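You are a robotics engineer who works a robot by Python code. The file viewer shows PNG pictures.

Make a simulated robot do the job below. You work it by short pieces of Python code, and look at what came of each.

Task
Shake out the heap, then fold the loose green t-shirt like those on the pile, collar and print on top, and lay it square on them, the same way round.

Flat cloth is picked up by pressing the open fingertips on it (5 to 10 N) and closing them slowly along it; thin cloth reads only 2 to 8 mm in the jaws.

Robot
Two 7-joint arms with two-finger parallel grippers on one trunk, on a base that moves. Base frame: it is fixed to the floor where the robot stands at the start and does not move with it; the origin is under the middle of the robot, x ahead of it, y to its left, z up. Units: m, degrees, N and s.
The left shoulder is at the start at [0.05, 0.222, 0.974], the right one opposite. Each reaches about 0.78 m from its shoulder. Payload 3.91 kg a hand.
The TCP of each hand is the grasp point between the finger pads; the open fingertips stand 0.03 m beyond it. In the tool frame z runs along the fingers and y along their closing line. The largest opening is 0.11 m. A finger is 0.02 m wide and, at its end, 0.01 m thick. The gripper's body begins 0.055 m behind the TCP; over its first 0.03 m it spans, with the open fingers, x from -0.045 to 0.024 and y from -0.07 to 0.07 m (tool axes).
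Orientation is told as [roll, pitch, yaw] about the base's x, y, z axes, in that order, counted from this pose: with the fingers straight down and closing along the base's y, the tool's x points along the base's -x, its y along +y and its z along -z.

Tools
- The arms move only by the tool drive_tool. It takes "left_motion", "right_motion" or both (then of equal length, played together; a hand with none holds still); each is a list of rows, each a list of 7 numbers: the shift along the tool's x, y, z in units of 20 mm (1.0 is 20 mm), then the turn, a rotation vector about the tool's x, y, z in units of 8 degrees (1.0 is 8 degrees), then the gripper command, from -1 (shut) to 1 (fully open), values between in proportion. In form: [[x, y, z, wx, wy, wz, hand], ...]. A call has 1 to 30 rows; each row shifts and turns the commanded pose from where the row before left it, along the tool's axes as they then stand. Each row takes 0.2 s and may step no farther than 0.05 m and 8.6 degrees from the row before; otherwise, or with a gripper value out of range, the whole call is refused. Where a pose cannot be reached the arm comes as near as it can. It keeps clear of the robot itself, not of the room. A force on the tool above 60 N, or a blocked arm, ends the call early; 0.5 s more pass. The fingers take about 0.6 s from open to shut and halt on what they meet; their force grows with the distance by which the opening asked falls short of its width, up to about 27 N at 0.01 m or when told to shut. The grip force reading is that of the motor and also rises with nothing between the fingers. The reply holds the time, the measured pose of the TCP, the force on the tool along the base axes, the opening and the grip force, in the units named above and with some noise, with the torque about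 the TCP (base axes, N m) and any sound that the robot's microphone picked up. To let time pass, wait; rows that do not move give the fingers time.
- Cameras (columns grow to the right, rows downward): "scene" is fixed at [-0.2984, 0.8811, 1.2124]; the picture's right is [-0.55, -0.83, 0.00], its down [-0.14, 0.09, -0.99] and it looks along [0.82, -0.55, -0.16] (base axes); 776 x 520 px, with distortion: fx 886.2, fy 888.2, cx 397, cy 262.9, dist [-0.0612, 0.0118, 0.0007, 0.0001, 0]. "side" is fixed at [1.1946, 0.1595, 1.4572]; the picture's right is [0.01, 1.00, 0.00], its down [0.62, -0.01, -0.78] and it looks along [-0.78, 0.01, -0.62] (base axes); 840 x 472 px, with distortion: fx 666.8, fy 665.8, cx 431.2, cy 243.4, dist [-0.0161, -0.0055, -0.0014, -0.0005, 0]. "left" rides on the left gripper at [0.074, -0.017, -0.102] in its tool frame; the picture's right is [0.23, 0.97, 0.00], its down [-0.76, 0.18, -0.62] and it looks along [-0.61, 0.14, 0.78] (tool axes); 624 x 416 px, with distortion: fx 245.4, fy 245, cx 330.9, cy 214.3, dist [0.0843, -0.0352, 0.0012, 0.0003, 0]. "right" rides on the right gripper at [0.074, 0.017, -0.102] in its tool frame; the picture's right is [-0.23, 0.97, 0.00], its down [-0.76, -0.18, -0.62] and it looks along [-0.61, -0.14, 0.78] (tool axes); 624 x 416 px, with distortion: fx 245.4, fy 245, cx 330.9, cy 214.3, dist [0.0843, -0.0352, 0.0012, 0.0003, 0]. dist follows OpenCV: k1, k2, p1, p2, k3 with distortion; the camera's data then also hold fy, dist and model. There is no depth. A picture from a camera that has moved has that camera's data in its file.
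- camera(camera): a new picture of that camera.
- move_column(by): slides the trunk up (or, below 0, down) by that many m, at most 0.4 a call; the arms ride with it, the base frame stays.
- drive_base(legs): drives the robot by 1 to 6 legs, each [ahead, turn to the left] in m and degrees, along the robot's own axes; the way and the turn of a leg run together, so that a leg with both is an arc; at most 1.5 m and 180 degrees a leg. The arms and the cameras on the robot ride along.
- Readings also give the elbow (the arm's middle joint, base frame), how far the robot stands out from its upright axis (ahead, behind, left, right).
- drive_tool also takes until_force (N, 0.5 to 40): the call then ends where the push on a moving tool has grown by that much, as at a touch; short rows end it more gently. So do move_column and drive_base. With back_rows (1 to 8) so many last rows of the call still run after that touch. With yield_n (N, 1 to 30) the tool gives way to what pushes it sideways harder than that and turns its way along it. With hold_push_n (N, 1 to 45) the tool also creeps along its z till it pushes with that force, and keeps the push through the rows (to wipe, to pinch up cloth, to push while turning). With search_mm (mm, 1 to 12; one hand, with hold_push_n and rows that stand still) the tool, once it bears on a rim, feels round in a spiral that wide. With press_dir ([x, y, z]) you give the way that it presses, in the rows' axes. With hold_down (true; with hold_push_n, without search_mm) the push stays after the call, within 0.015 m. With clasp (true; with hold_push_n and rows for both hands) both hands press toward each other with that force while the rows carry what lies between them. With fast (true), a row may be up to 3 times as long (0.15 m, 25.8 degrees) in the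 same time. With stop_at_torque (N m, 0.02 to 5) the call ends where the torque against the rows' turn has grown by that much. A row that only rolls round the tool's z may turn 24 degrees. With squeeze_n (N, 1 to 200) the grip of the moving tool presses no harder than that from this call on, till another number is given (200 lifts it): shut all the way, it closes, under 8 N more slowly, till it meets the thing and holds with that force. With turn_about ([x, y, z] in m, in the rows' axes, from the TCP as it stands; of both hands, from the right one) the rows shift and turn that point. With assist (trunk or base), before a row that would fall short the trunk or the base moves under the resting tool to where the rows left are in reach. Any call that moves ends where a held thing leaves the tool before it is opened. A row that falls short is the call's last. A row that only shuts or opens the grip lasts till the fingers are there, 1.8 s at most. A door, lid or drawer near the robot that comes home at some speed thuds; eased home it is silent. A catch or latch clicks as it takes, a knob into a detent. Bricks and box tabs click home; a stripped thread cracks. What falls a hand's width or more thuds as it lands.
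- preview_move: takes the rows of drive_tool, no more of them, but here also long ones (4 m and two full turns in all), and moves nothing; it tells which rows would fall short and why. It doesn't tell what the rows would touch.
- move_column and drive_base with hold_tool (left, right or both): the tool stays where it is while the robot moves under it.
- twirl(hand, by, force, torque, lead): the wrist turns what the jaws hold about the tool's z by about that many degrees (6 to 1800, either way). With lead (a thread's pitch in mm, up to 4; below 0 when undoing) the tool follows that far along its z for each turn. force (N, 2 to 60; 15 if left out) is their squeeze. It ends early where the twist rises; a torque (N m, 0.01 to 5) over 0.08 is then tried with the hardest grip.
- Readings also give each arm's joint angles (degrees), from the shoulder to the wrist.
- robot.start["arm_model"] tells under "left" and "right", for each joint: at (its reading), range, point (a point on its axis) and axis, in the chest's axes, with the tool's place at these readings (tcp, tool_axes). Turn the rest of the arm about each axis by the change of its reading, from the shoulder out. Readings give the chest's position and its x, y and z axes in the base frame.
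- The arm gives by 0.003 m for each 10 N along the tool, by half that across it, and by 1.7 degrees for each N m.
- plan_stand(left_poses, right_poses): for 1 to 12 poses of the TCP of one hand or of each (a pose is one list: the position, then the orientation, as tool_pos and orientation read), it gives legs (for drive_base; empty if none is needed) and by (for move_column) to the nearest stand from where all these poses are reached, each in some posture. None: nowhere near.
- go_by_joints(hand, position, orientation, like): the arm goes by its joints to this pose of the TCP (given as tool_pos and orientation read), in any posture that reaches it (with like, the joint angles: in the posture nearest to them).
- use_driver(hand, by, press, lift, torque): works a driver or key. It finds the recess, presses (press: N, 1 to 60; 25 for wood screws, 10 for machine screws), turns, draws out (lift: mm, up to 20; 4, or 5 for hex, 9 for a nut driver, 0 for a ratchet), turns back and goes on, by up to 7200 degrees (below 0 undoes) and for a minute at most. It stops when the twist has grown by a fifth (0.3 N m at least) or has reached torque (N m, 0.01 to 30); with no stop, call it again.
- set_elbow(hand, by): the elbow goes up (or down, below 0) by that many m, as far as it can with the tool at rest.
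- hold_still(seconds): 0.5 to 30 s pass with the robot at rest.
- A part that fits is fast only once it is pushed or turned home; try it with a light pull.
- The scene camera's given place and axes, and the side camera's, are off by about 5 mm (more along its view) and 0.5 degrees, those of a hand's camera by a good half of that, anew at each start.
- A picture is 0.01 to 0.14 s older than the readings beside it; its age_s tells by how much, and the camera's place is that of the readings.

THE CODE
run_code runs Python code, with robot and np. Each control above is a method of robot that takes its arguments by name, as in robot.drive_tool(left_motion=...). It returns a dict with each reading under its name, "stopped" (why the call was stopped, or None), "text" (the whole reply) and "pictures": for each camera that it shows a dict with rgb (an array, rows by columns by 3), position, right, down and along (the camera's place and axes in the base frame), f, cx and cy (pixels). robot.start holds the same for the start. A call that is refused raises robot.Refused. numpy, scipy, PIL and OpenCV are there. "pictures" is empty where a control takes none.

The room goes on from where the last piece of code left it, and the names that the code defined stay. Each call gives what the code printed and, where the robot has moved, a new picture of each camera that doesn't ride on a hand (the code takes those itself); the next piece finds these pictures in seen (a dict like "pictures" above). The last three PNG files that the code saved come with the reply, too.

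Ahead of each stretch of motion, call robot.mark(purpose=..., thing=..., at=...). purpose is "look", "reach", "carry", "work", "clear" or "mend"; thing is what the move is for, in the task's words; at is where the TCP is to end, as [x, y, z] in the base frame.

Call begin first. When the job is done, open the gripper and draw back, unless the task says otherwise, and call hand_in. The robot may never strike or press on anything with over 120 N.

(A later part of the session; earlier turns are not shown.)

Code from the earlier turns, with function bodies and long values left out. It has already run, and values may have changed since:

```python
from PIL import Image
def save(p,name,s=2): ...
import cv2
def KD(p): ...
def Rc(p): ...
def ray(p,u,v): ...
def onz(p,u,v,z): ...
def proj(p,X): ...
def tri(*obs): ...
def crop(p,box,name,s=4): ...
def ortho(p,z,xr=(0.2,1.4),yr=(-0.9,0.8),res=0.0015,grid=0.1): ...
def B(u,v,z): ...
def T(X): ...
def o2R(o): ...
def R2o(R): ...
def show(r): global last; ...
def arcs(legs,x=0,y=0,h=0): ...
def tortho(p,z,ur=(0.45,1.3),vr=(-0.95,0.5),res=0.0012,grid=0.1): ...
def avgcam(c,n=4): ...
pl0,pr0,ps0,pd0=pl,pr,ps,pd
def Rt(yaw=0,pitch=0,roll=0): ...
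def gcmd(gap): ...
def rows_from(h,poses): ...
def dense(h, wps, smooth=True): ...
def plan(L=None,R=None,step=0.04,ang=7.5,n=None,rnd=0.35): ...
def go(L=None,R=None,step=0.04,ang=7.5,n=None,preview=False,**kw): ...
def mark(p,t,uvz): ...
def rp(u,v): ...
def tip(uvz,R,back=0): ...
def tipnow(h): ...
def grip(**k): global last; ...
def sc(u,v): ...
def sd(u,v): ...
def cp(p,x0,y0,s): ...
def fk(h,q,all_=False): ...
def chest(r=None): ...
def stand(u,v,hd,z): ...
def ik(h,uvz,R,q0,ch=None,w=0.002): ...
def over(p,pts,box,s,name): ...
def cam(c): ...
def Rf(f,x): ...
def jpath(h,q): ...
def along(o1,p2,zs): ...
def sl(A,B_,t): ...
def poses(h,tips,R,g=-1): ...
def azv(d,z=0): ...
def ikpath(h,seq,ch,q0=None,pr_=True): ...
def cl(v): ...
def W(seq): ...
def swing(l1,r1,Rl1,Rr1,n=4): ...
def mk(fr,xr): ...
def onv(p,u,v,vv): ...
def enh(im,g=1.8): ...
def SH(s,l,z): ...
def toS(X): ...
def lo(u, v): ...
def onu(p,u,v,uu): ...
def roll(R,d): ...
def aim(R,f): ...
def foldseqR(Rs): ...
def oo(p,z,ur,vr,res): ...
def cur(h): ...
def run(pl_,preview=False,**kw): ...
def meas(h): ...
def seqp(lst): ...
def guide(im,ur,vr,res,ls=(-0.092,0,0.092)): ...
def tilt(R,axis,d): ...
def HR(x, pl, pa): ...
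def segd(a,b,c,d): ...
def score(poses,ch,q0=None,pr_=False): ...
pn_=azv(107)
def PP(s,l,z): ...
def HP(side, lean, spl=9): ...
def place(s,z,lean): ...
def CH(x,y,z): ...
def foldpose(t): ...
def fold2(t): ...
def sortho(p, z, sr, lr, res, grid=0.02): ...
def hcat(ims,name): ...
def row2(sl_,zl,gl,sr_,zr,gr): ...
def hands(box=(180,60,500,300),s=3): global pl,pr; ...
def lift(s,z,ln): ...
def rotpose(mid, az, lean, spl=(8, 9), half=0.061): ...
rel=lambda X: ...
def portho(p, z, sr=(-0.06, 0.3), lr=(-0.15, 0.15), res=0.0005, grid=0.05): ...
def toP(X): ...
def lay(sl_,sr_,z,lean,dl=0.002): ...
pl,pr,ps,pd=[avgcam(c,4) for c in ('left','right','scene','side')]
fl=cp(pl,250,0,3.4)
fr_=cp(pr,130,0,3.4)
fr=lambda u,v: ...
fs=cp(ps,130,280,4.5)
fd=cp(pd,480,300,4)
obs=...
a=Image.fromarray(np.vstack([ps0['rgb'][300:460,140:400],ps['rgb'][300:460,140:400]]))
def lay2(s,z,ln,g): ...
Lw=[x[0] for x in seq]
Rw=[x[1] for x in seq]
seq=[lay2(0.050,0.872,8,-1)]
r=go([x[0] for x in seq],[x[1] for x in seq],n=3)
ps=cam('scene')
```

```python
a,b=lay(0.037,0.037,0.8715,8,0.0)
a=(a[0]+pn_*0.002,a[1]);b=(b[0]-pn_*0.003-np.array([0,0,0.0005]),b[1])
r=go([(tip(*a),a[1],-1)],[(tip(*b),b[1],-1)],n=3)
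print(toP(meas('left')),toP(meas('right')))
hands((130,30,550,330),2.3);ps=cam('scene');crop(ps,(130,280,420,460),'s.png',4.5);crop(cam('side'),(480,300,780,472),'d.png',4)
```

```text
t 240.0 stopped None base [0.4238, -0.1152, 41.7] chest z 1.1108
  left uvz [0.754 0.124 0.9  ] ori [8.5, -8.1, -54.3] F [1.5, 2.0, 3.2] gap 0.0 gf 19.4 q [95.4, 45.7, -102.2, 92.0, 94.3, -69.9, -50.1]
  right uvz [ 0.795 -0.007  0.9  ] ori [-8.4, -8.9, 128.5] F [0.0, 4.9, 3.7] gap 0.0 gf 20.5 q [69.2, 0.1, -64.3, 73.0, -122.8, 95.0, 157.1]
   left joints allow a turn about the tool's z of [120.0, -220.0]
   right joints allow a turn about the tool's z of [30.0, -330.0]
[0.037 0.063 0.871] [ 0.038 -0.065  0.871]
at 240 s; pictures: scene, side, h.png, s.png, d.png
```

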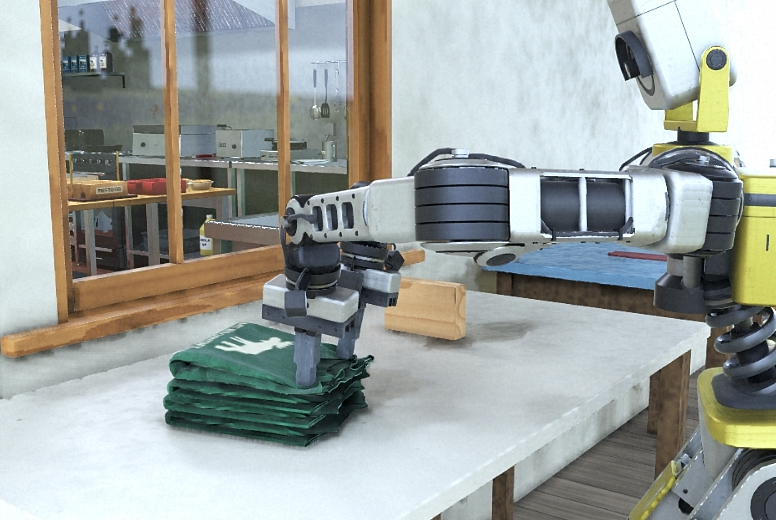

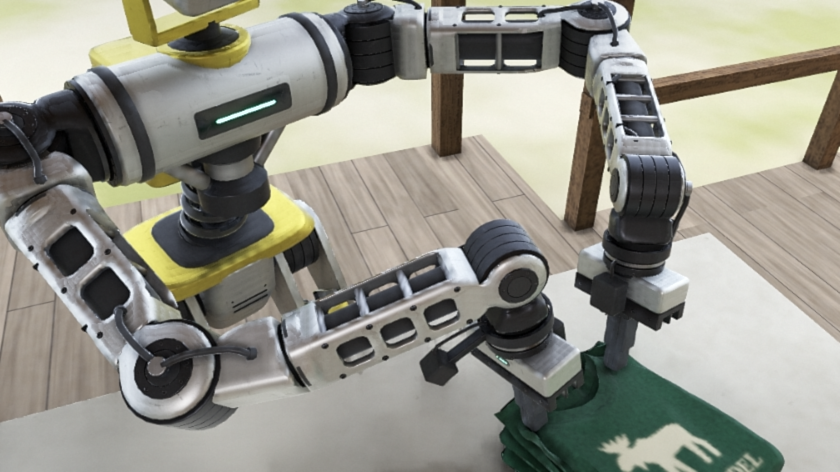

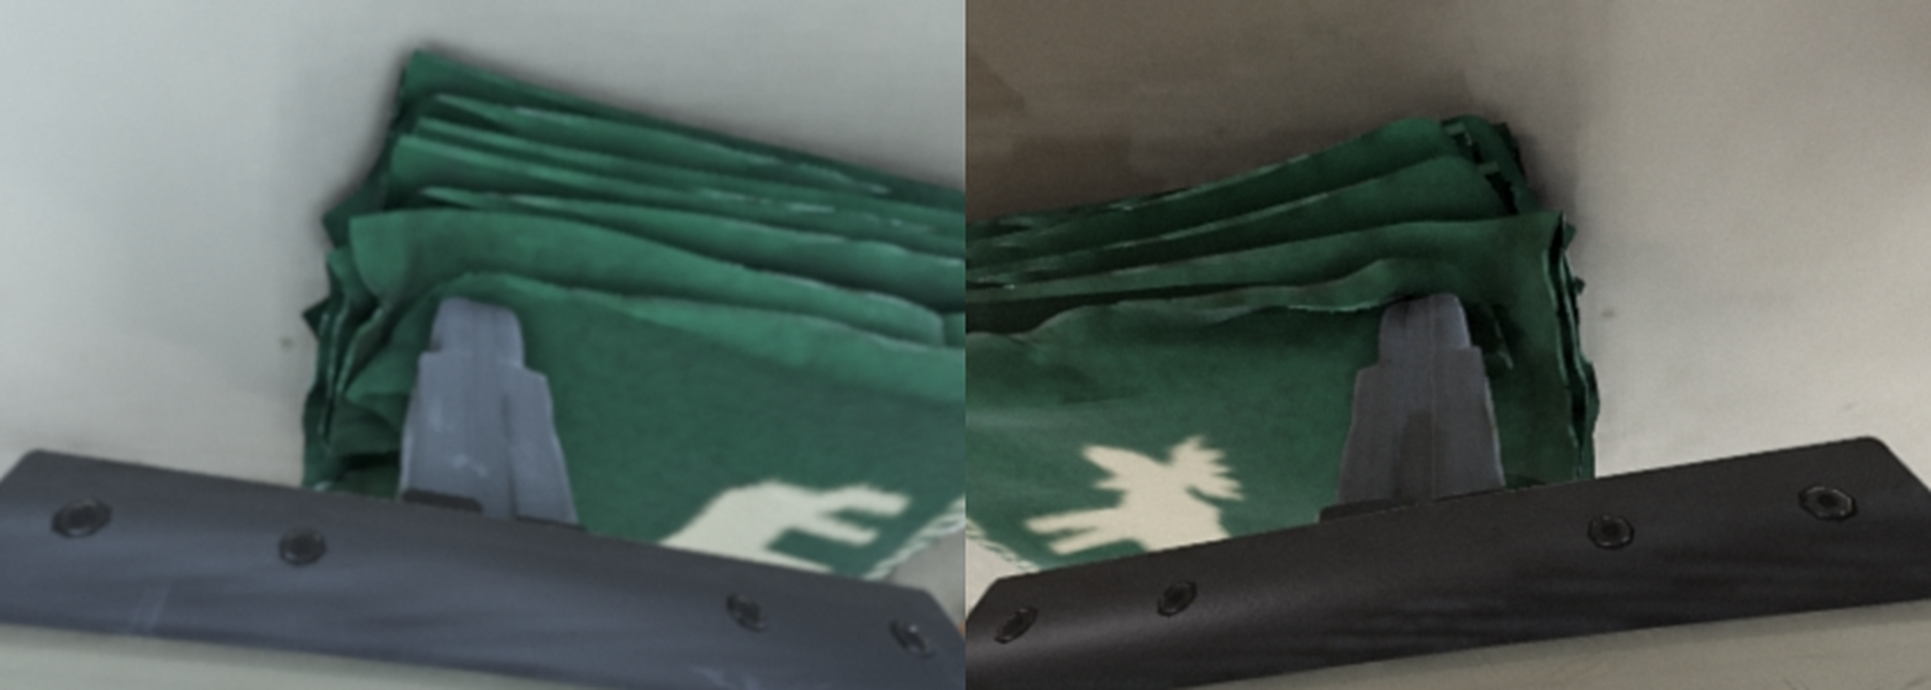

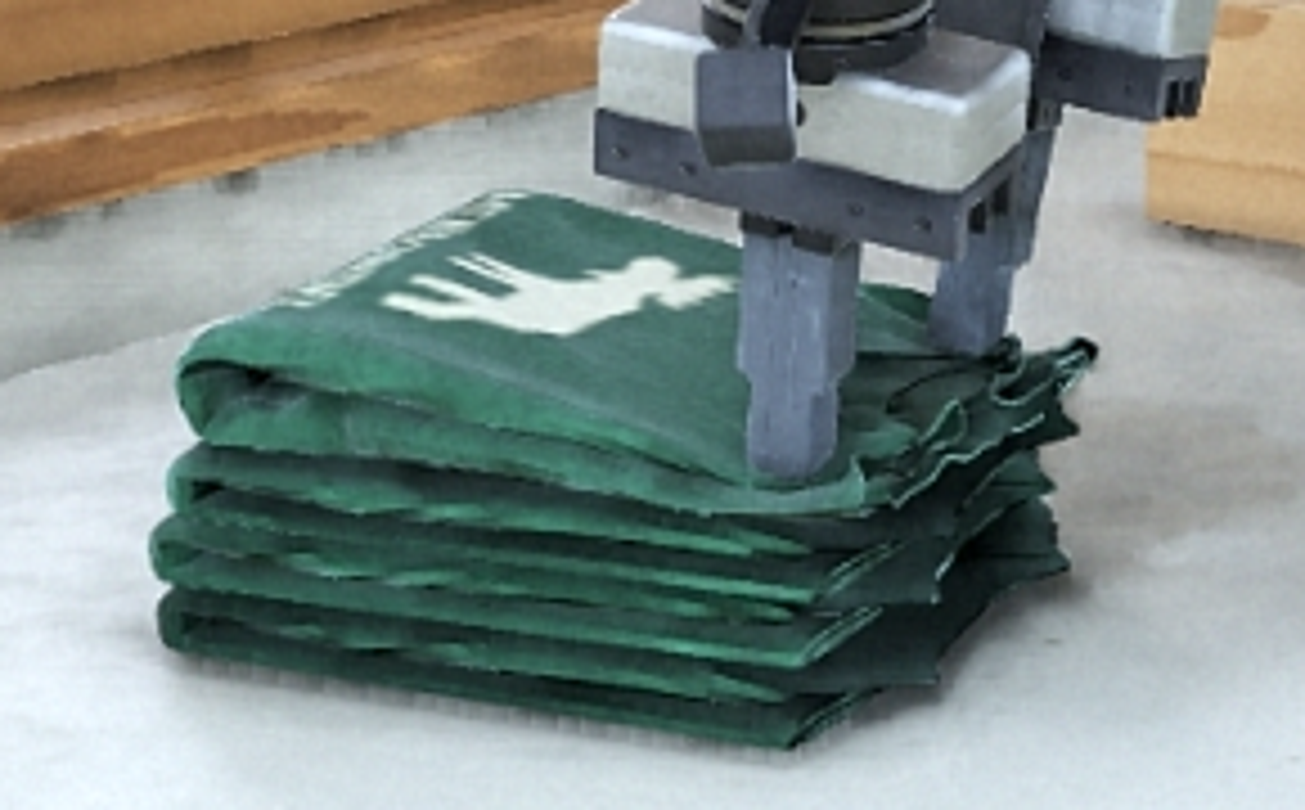

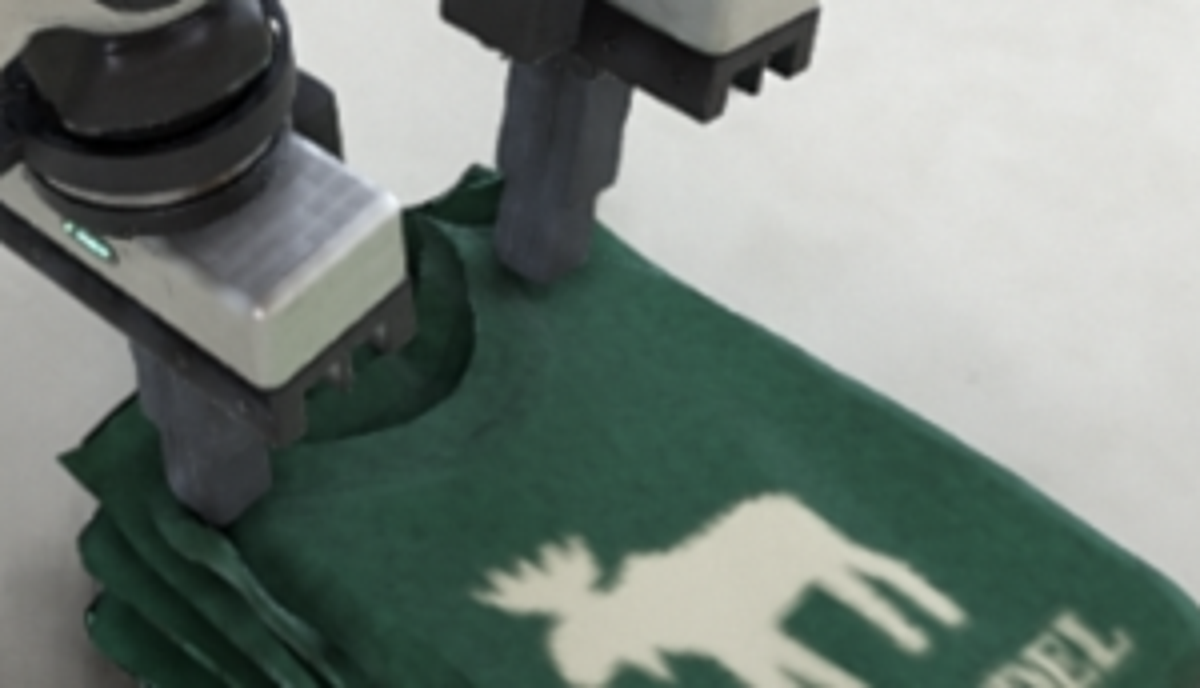

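```python
def lay3(s,z,ln,g,w):
    a,b=lay(s,s,z,ln,0.0);return (tip(a[0]+pn_*w,a[1]),a[1],g),(tip(b[0]-pn_*w,b[1]),b[1],g)
seq=[lay3(0.037,0.90,8,-1,0.003),lay3(0.03,0.935,10,-0.6,0.005),lay3(-0.01,0.98,15,0.4,0.02),lay3(-0.05,1.01,18,1,0.04)]
Lw=[x[0] for x in seq];Rw=[x[1] for x in seq]
r=go(Lw,Rw,step=0.02,ang=4,preview=True)
if 'every row' in r['text']:
    mark('clear','folded green t-shirt',Lw[-1][0])
    r=go(Lw,Rw,step=0.02,ang=4)
    pl,pr,ps,pd=[avgcam(c,4) for c in ('left','right','scene','side')]
    hcat([portho(p,0.887) for p in (pl,pr,pd)],'o.png')
    a=Image.fromarray(np.hstack([pl['rgb'][0:280,280:560],pr['rgb'][0:280,100:380]]));a=a.resize((int(a.width*3.4),int(a.height*3.4)),Image.LANCZOS);a.save('h.png')
    crop(ps,(130,280,420,460),'s.png',4.5)
```

```text
right hand would fall short: row 10 (row 10: joint 6, 7 at its end (1 is at the shoulder); short by 0.021 m and 1.0 degrees; another posture of the arm reaches the last pose; with assist the robot looks for a place from which the rows are in reach)
at 240 s; pictures: scene, side
```

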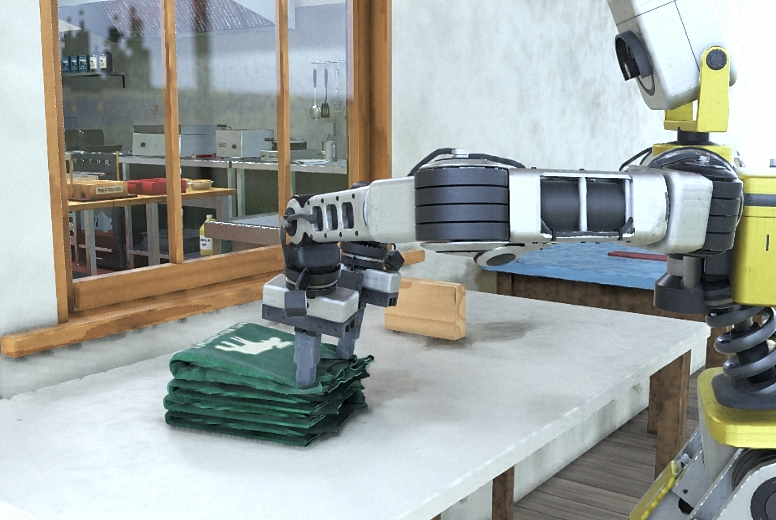

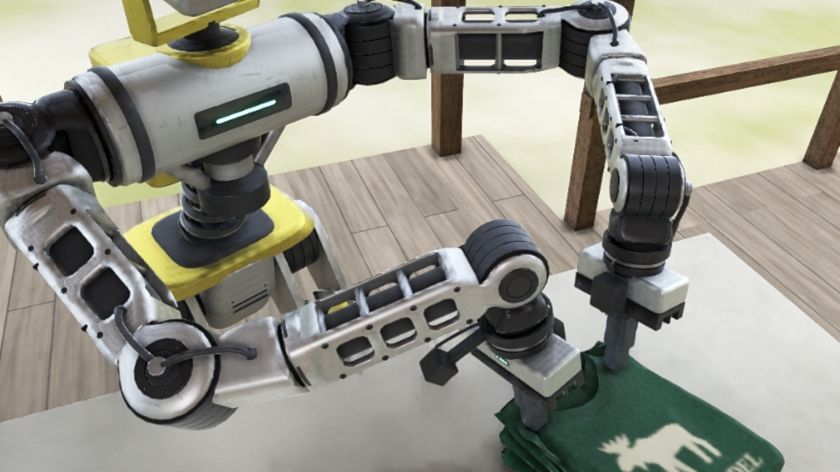

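```python
def lay3(s,z,ln,g,w,yw):
    a,b=lay(s,s,z,ln,0.0);Rb=rotpose((0,0,0),17+yw,ln,spl=(8,9-yw*0.4))[1][1]
    return (tip(a[0]+pn_*w,a[1]),a[1],g),(tip(b[0]-pn_*w,Rb),Rb,g)
seq=[lay3(0.037,0.90,8,-1,0.003,0),lay3(0.03,0.935,10,-0.6,0.008,4),lay3(-0.01,0.98,15,0.4,0.025,12),lay3(-0.05,1.01,18,1,0.045,20)]
Lw=[x[0] for x in seq];Rw=[x[1] for x in seq]
r=go(Lw,Rw,step=0.02,ang=5,preview=True)
if 'every row' in r['text']:
    mark('clear','folded green t-shirt',Lw[-1][0])
    r=go(Lw,Rw,step=0.02,ang=5)
    pl,pr,ps,pd=[avgcam(c,4) for c in ('left','right','scene','side')]
    hcat([portho(p,0.887) for p in (pl,pr,pd)],'o.png')
    a=Image.fromarray(np.hstack([pl['rgb'][0:280,280:560],pr['rgb'][0:280,100:380]]));a=a.resize((int(a.width*3.4),int(a.height*3.4)),Image.LANCZOS);a.save('h.png')
    crop(ps,(130,280,420,460),'s.png',4.5)
```

```text
every row is in reach
t 242.5 stopped None base [0.4238, -0.1152, 41.7] chest z 1.1094
  left uvz [0.653 0.139 1.037] ori [18.2, -7.7, -55.5] F [-0.7, 2.1, -0.6] gap 0.1096 gf 0.0 q [112.4, 67.8, -94.4, 117.3, 98.2, -82.2, -45.8]
  right uvz [ 0.719 -0.073  1.039] ori [-18.2, -1.0, 147.4] F [1.2, 3.5, 0.8] gap 0.11 gf 0.0 q [91.1, 10.5, -70.0, 103.2, -102.3, 103.9, 163.2]
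   left joints allow a turn about the tool's z of [120.0, -220.0]
   right joints allow a turn about the tool's z of [10.0, -330.0]
at 242 s; pictures: scene, side, o.png, h.png, s.png
```

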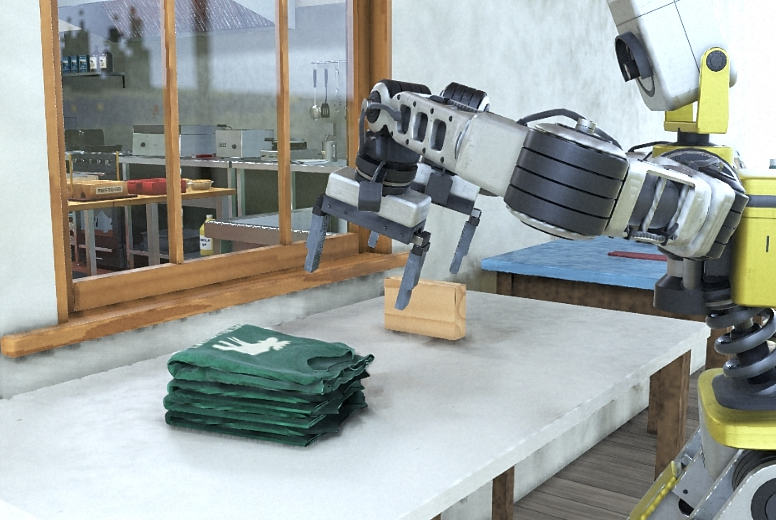

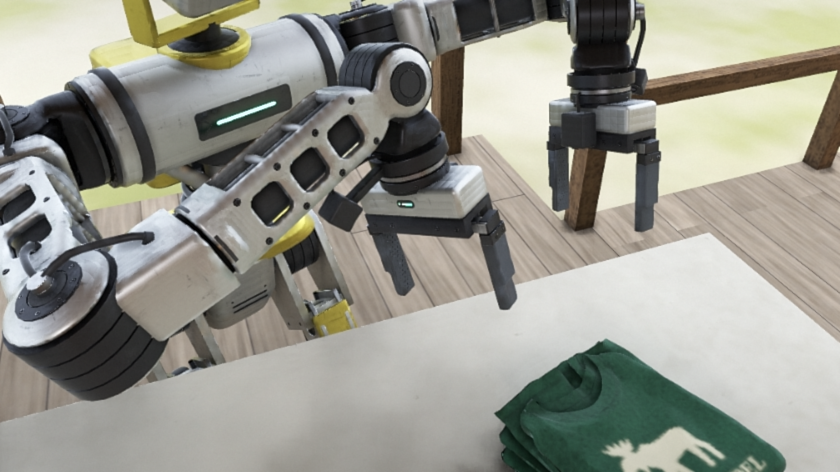

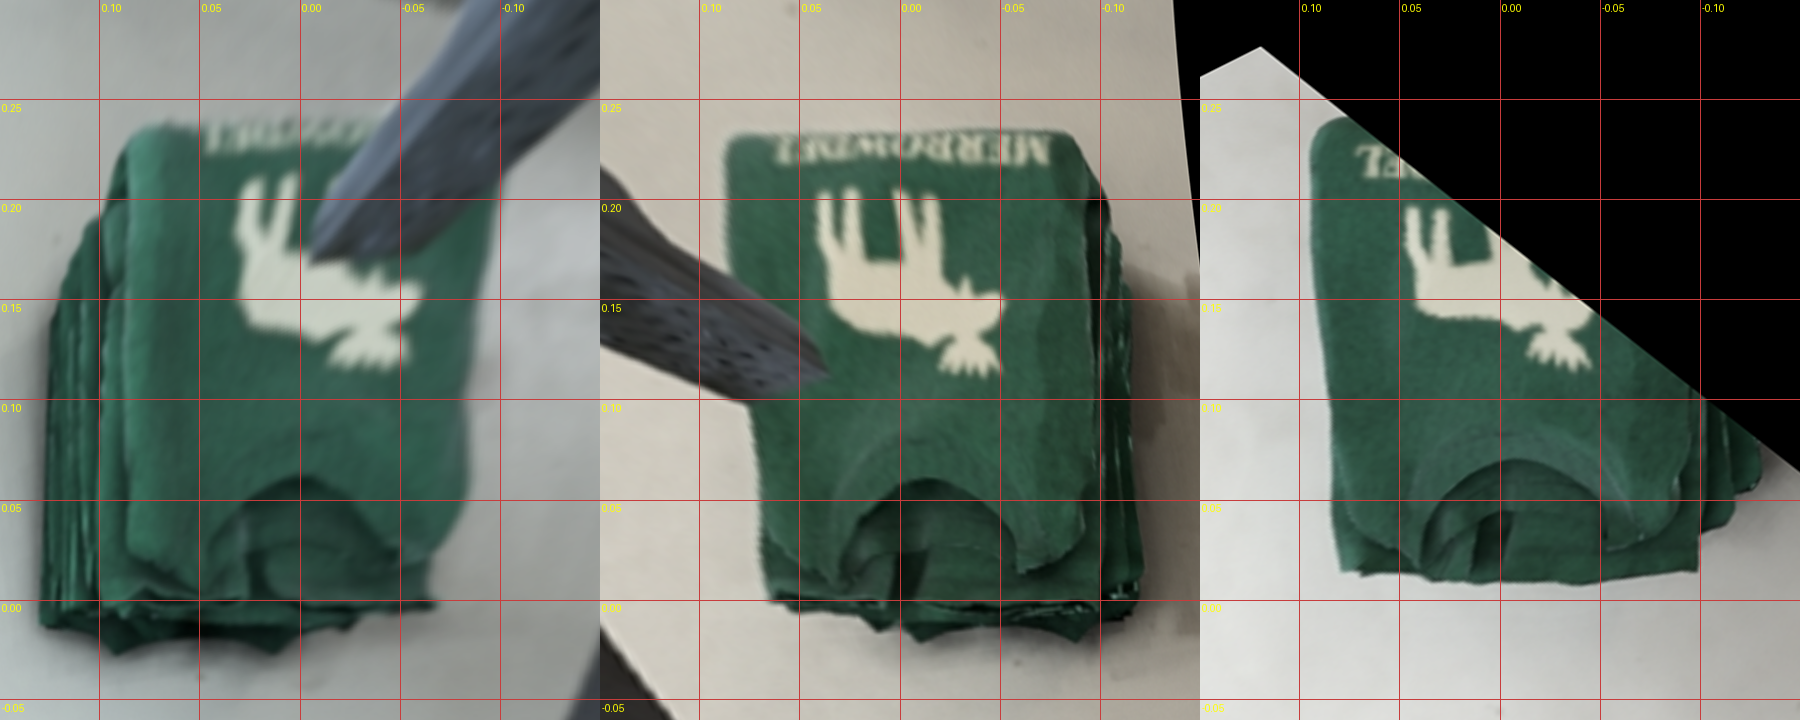

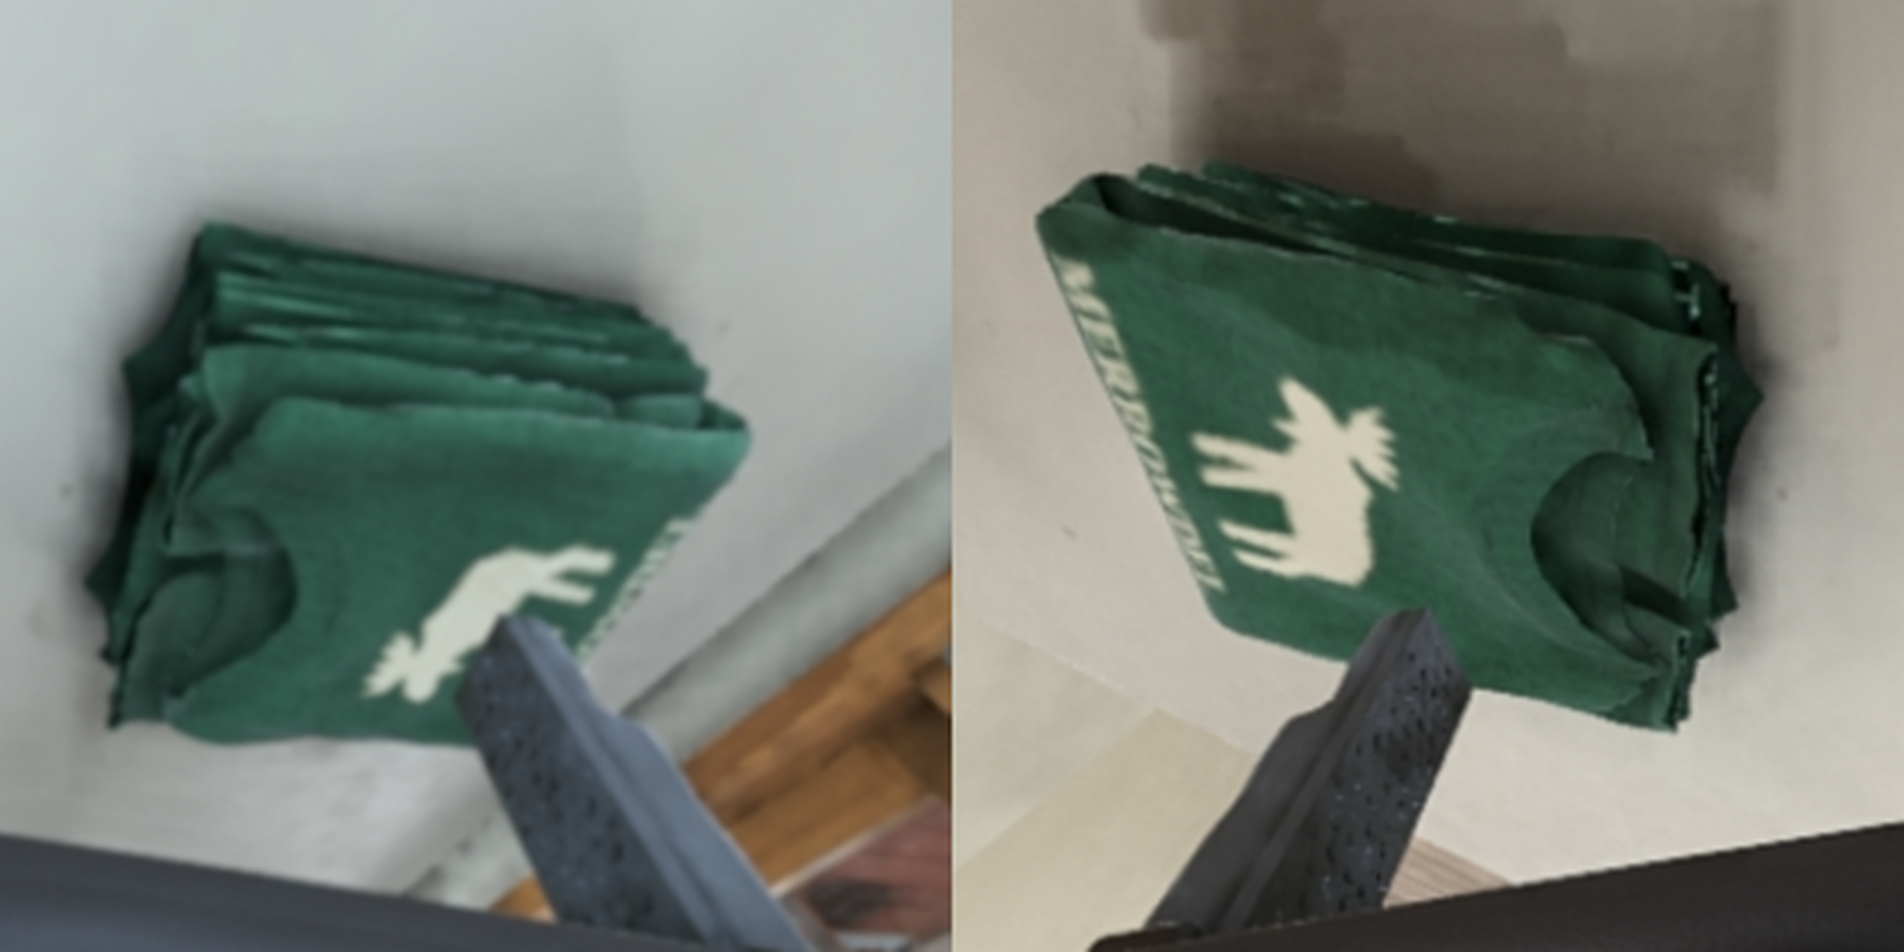

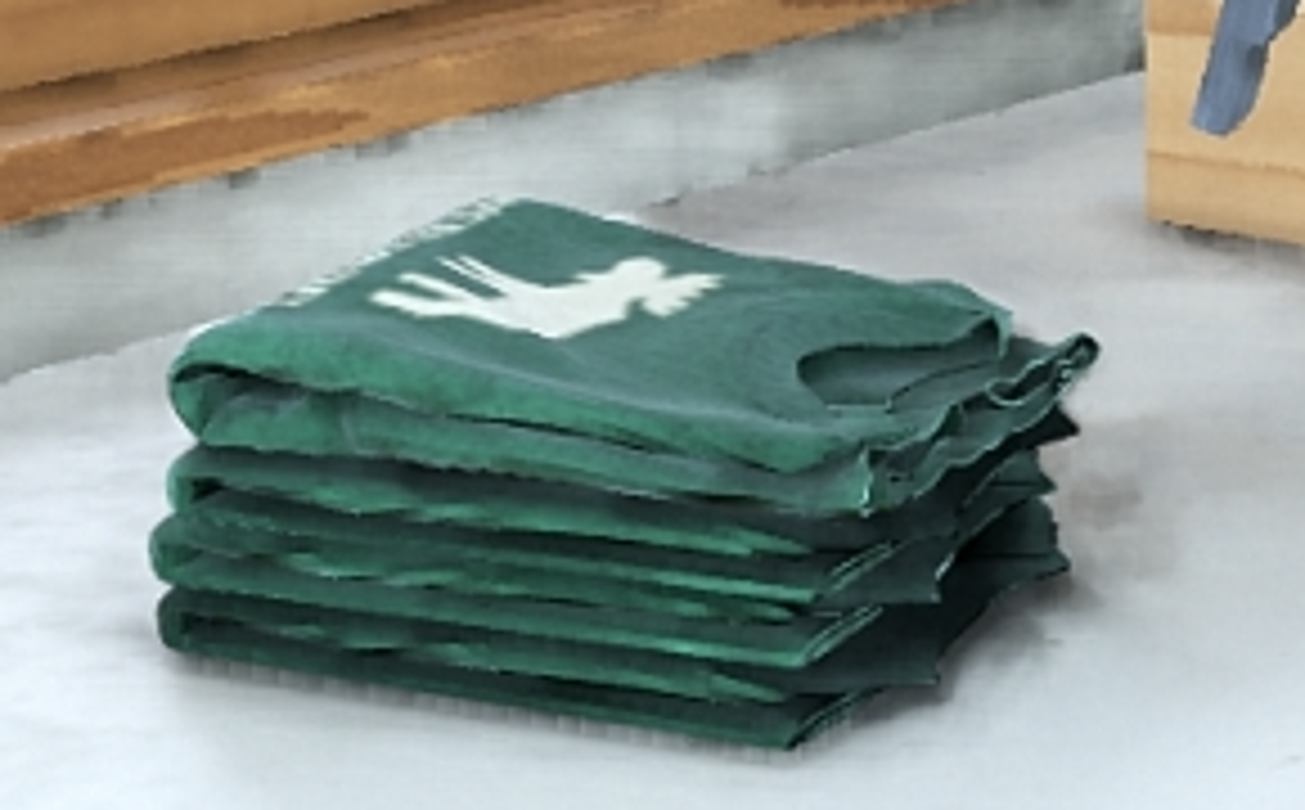

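```python
r=robot.hold_still(seconds=2);show(r)
ps2=avgcam('scene',4)
st=robot.start['pictures']['scene']['rgb']
a=Image.fromarray(np.vstack([st[250:470,120:620],ps2['rgb'][250:470,120:620]]));a.resize((1500,1320),Image.BICUBIC).save('s.png')
g=lambda x,b:cv2.cvtColor(x[b[1]:b[3],b[0]:b[2]],cv2.COLOR_RGB2GRAY).astype(np.float32)
print('shirt drift px',cv2.phaseCorrelate(g(ps['rgb'],(160,320,380,400)),g(ps2['rgb'],(160,320,380,400)))[0])
print('pile shift px',cv2.phaseCorrelate(g(st,(150,405,380,455)),g(ps2['rgb'],(150,405,380,455)))[0])
```

```text
t 244.5 stopped None base [0.4238, -0.1152, 41.7] chest z 1.1095
  left uvz [0.653 0.138 1.037] ori [18.0, -7.7, -55.5] F [-0.8, 2.1, -0.3] gap 0.1096 gf 0.0 q [112.4, 67.7, -94.4, 117.3, 98.2, -82.2, -45.7]
  right uvz [ 0.719 -0.072  1.038] ori [-18.1, -1.0, 147.4] F [0.7, 3.2, 0.7] gap 0.11 gf 0.0 q [91.0, 10.4, -70.0, 103.0, -102.4, 104.0, 163.1]
shirt drift px (0.5065502651420672, 0.0043816838559962434)
pile shift px (1.2962304846419386, 0.33575033921724895)
at 244 s; pictures: scene, side, s.png
```

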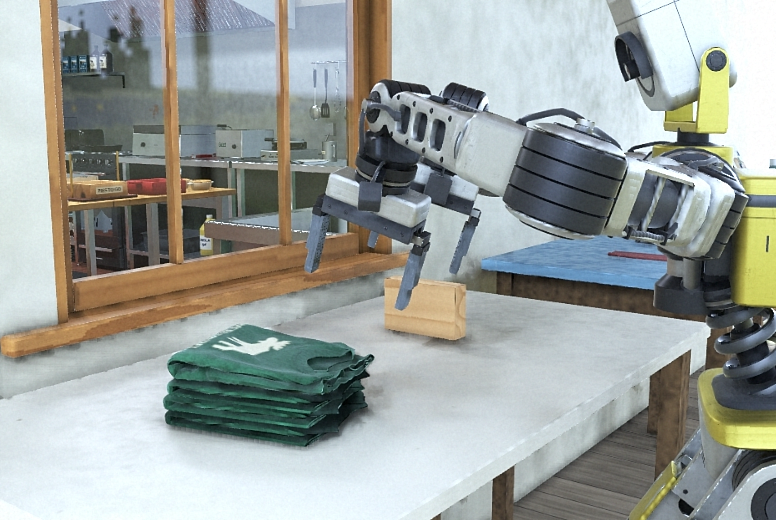

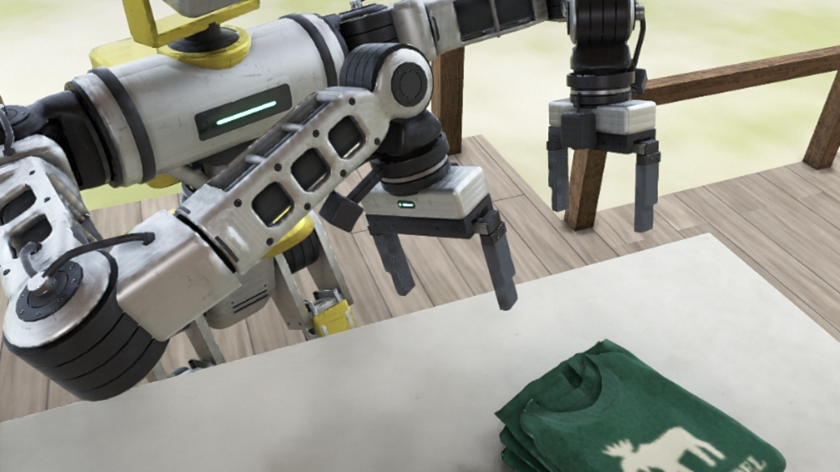

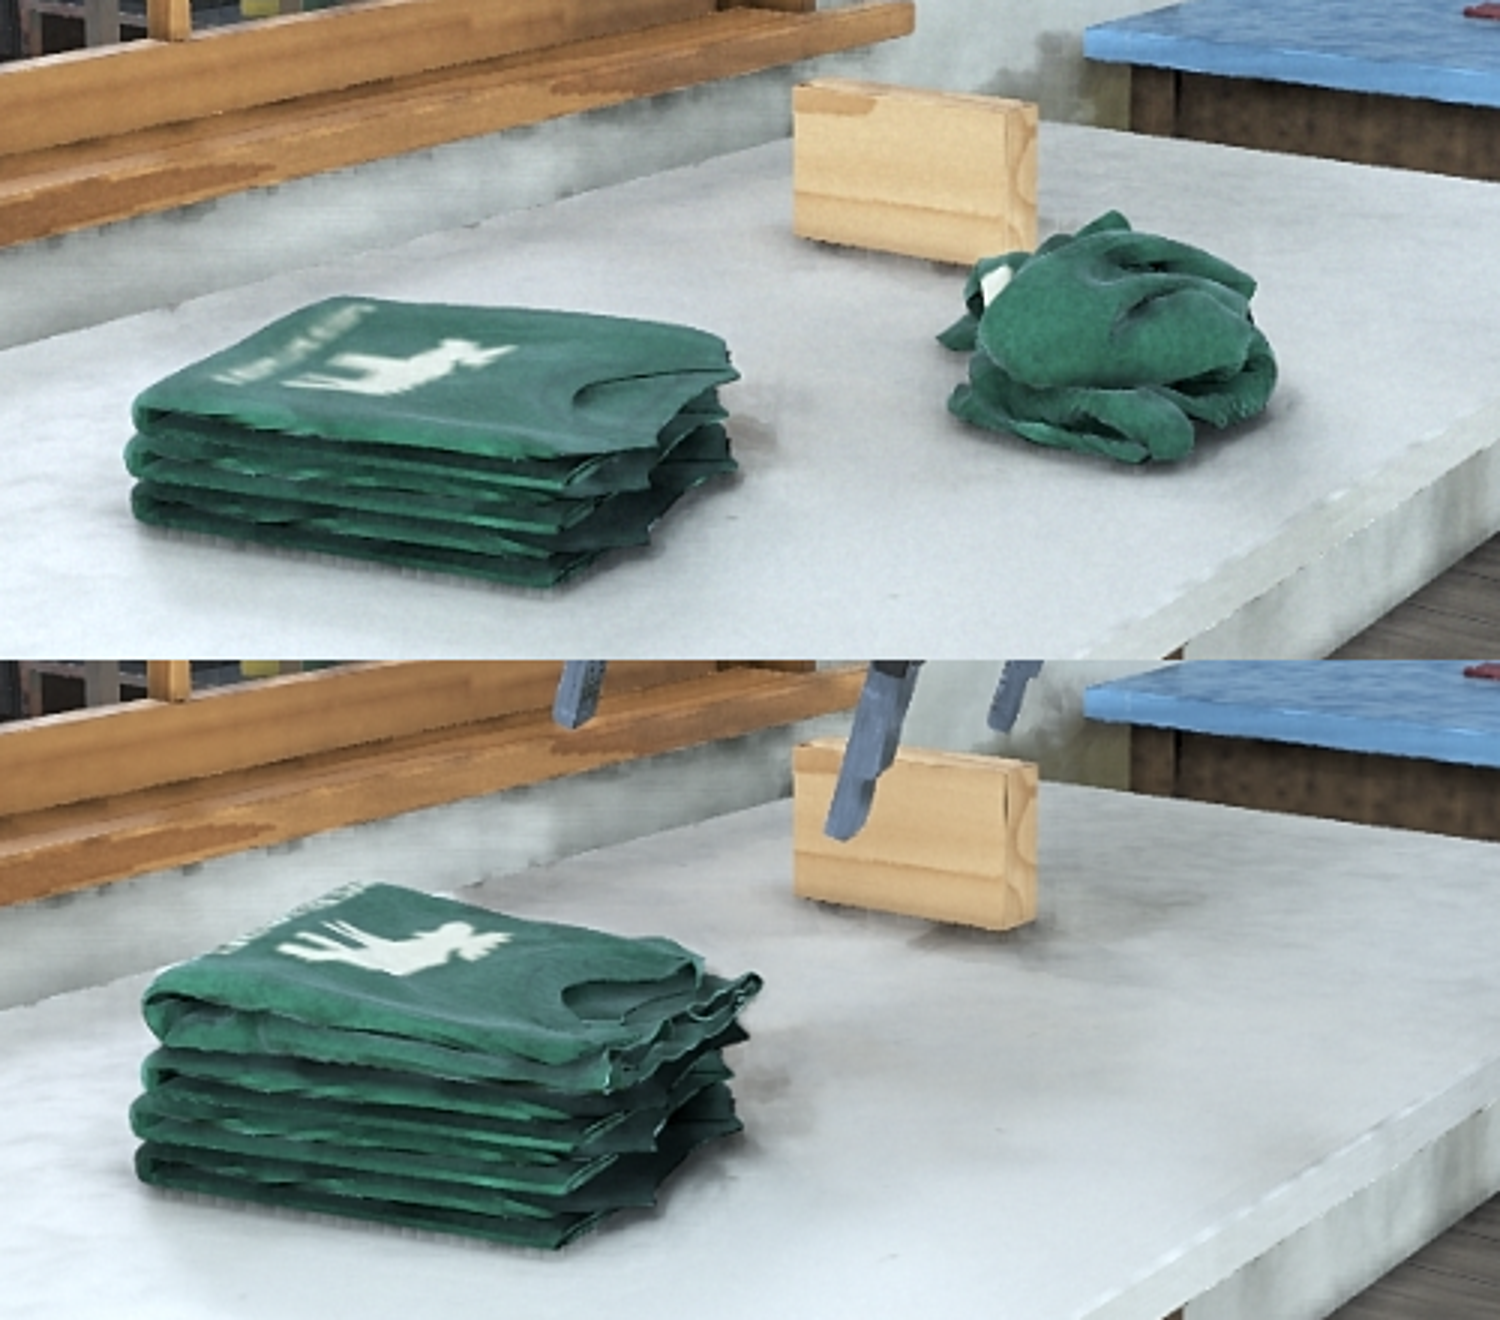

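Request:
hand_in()

```text
Handed in.
```

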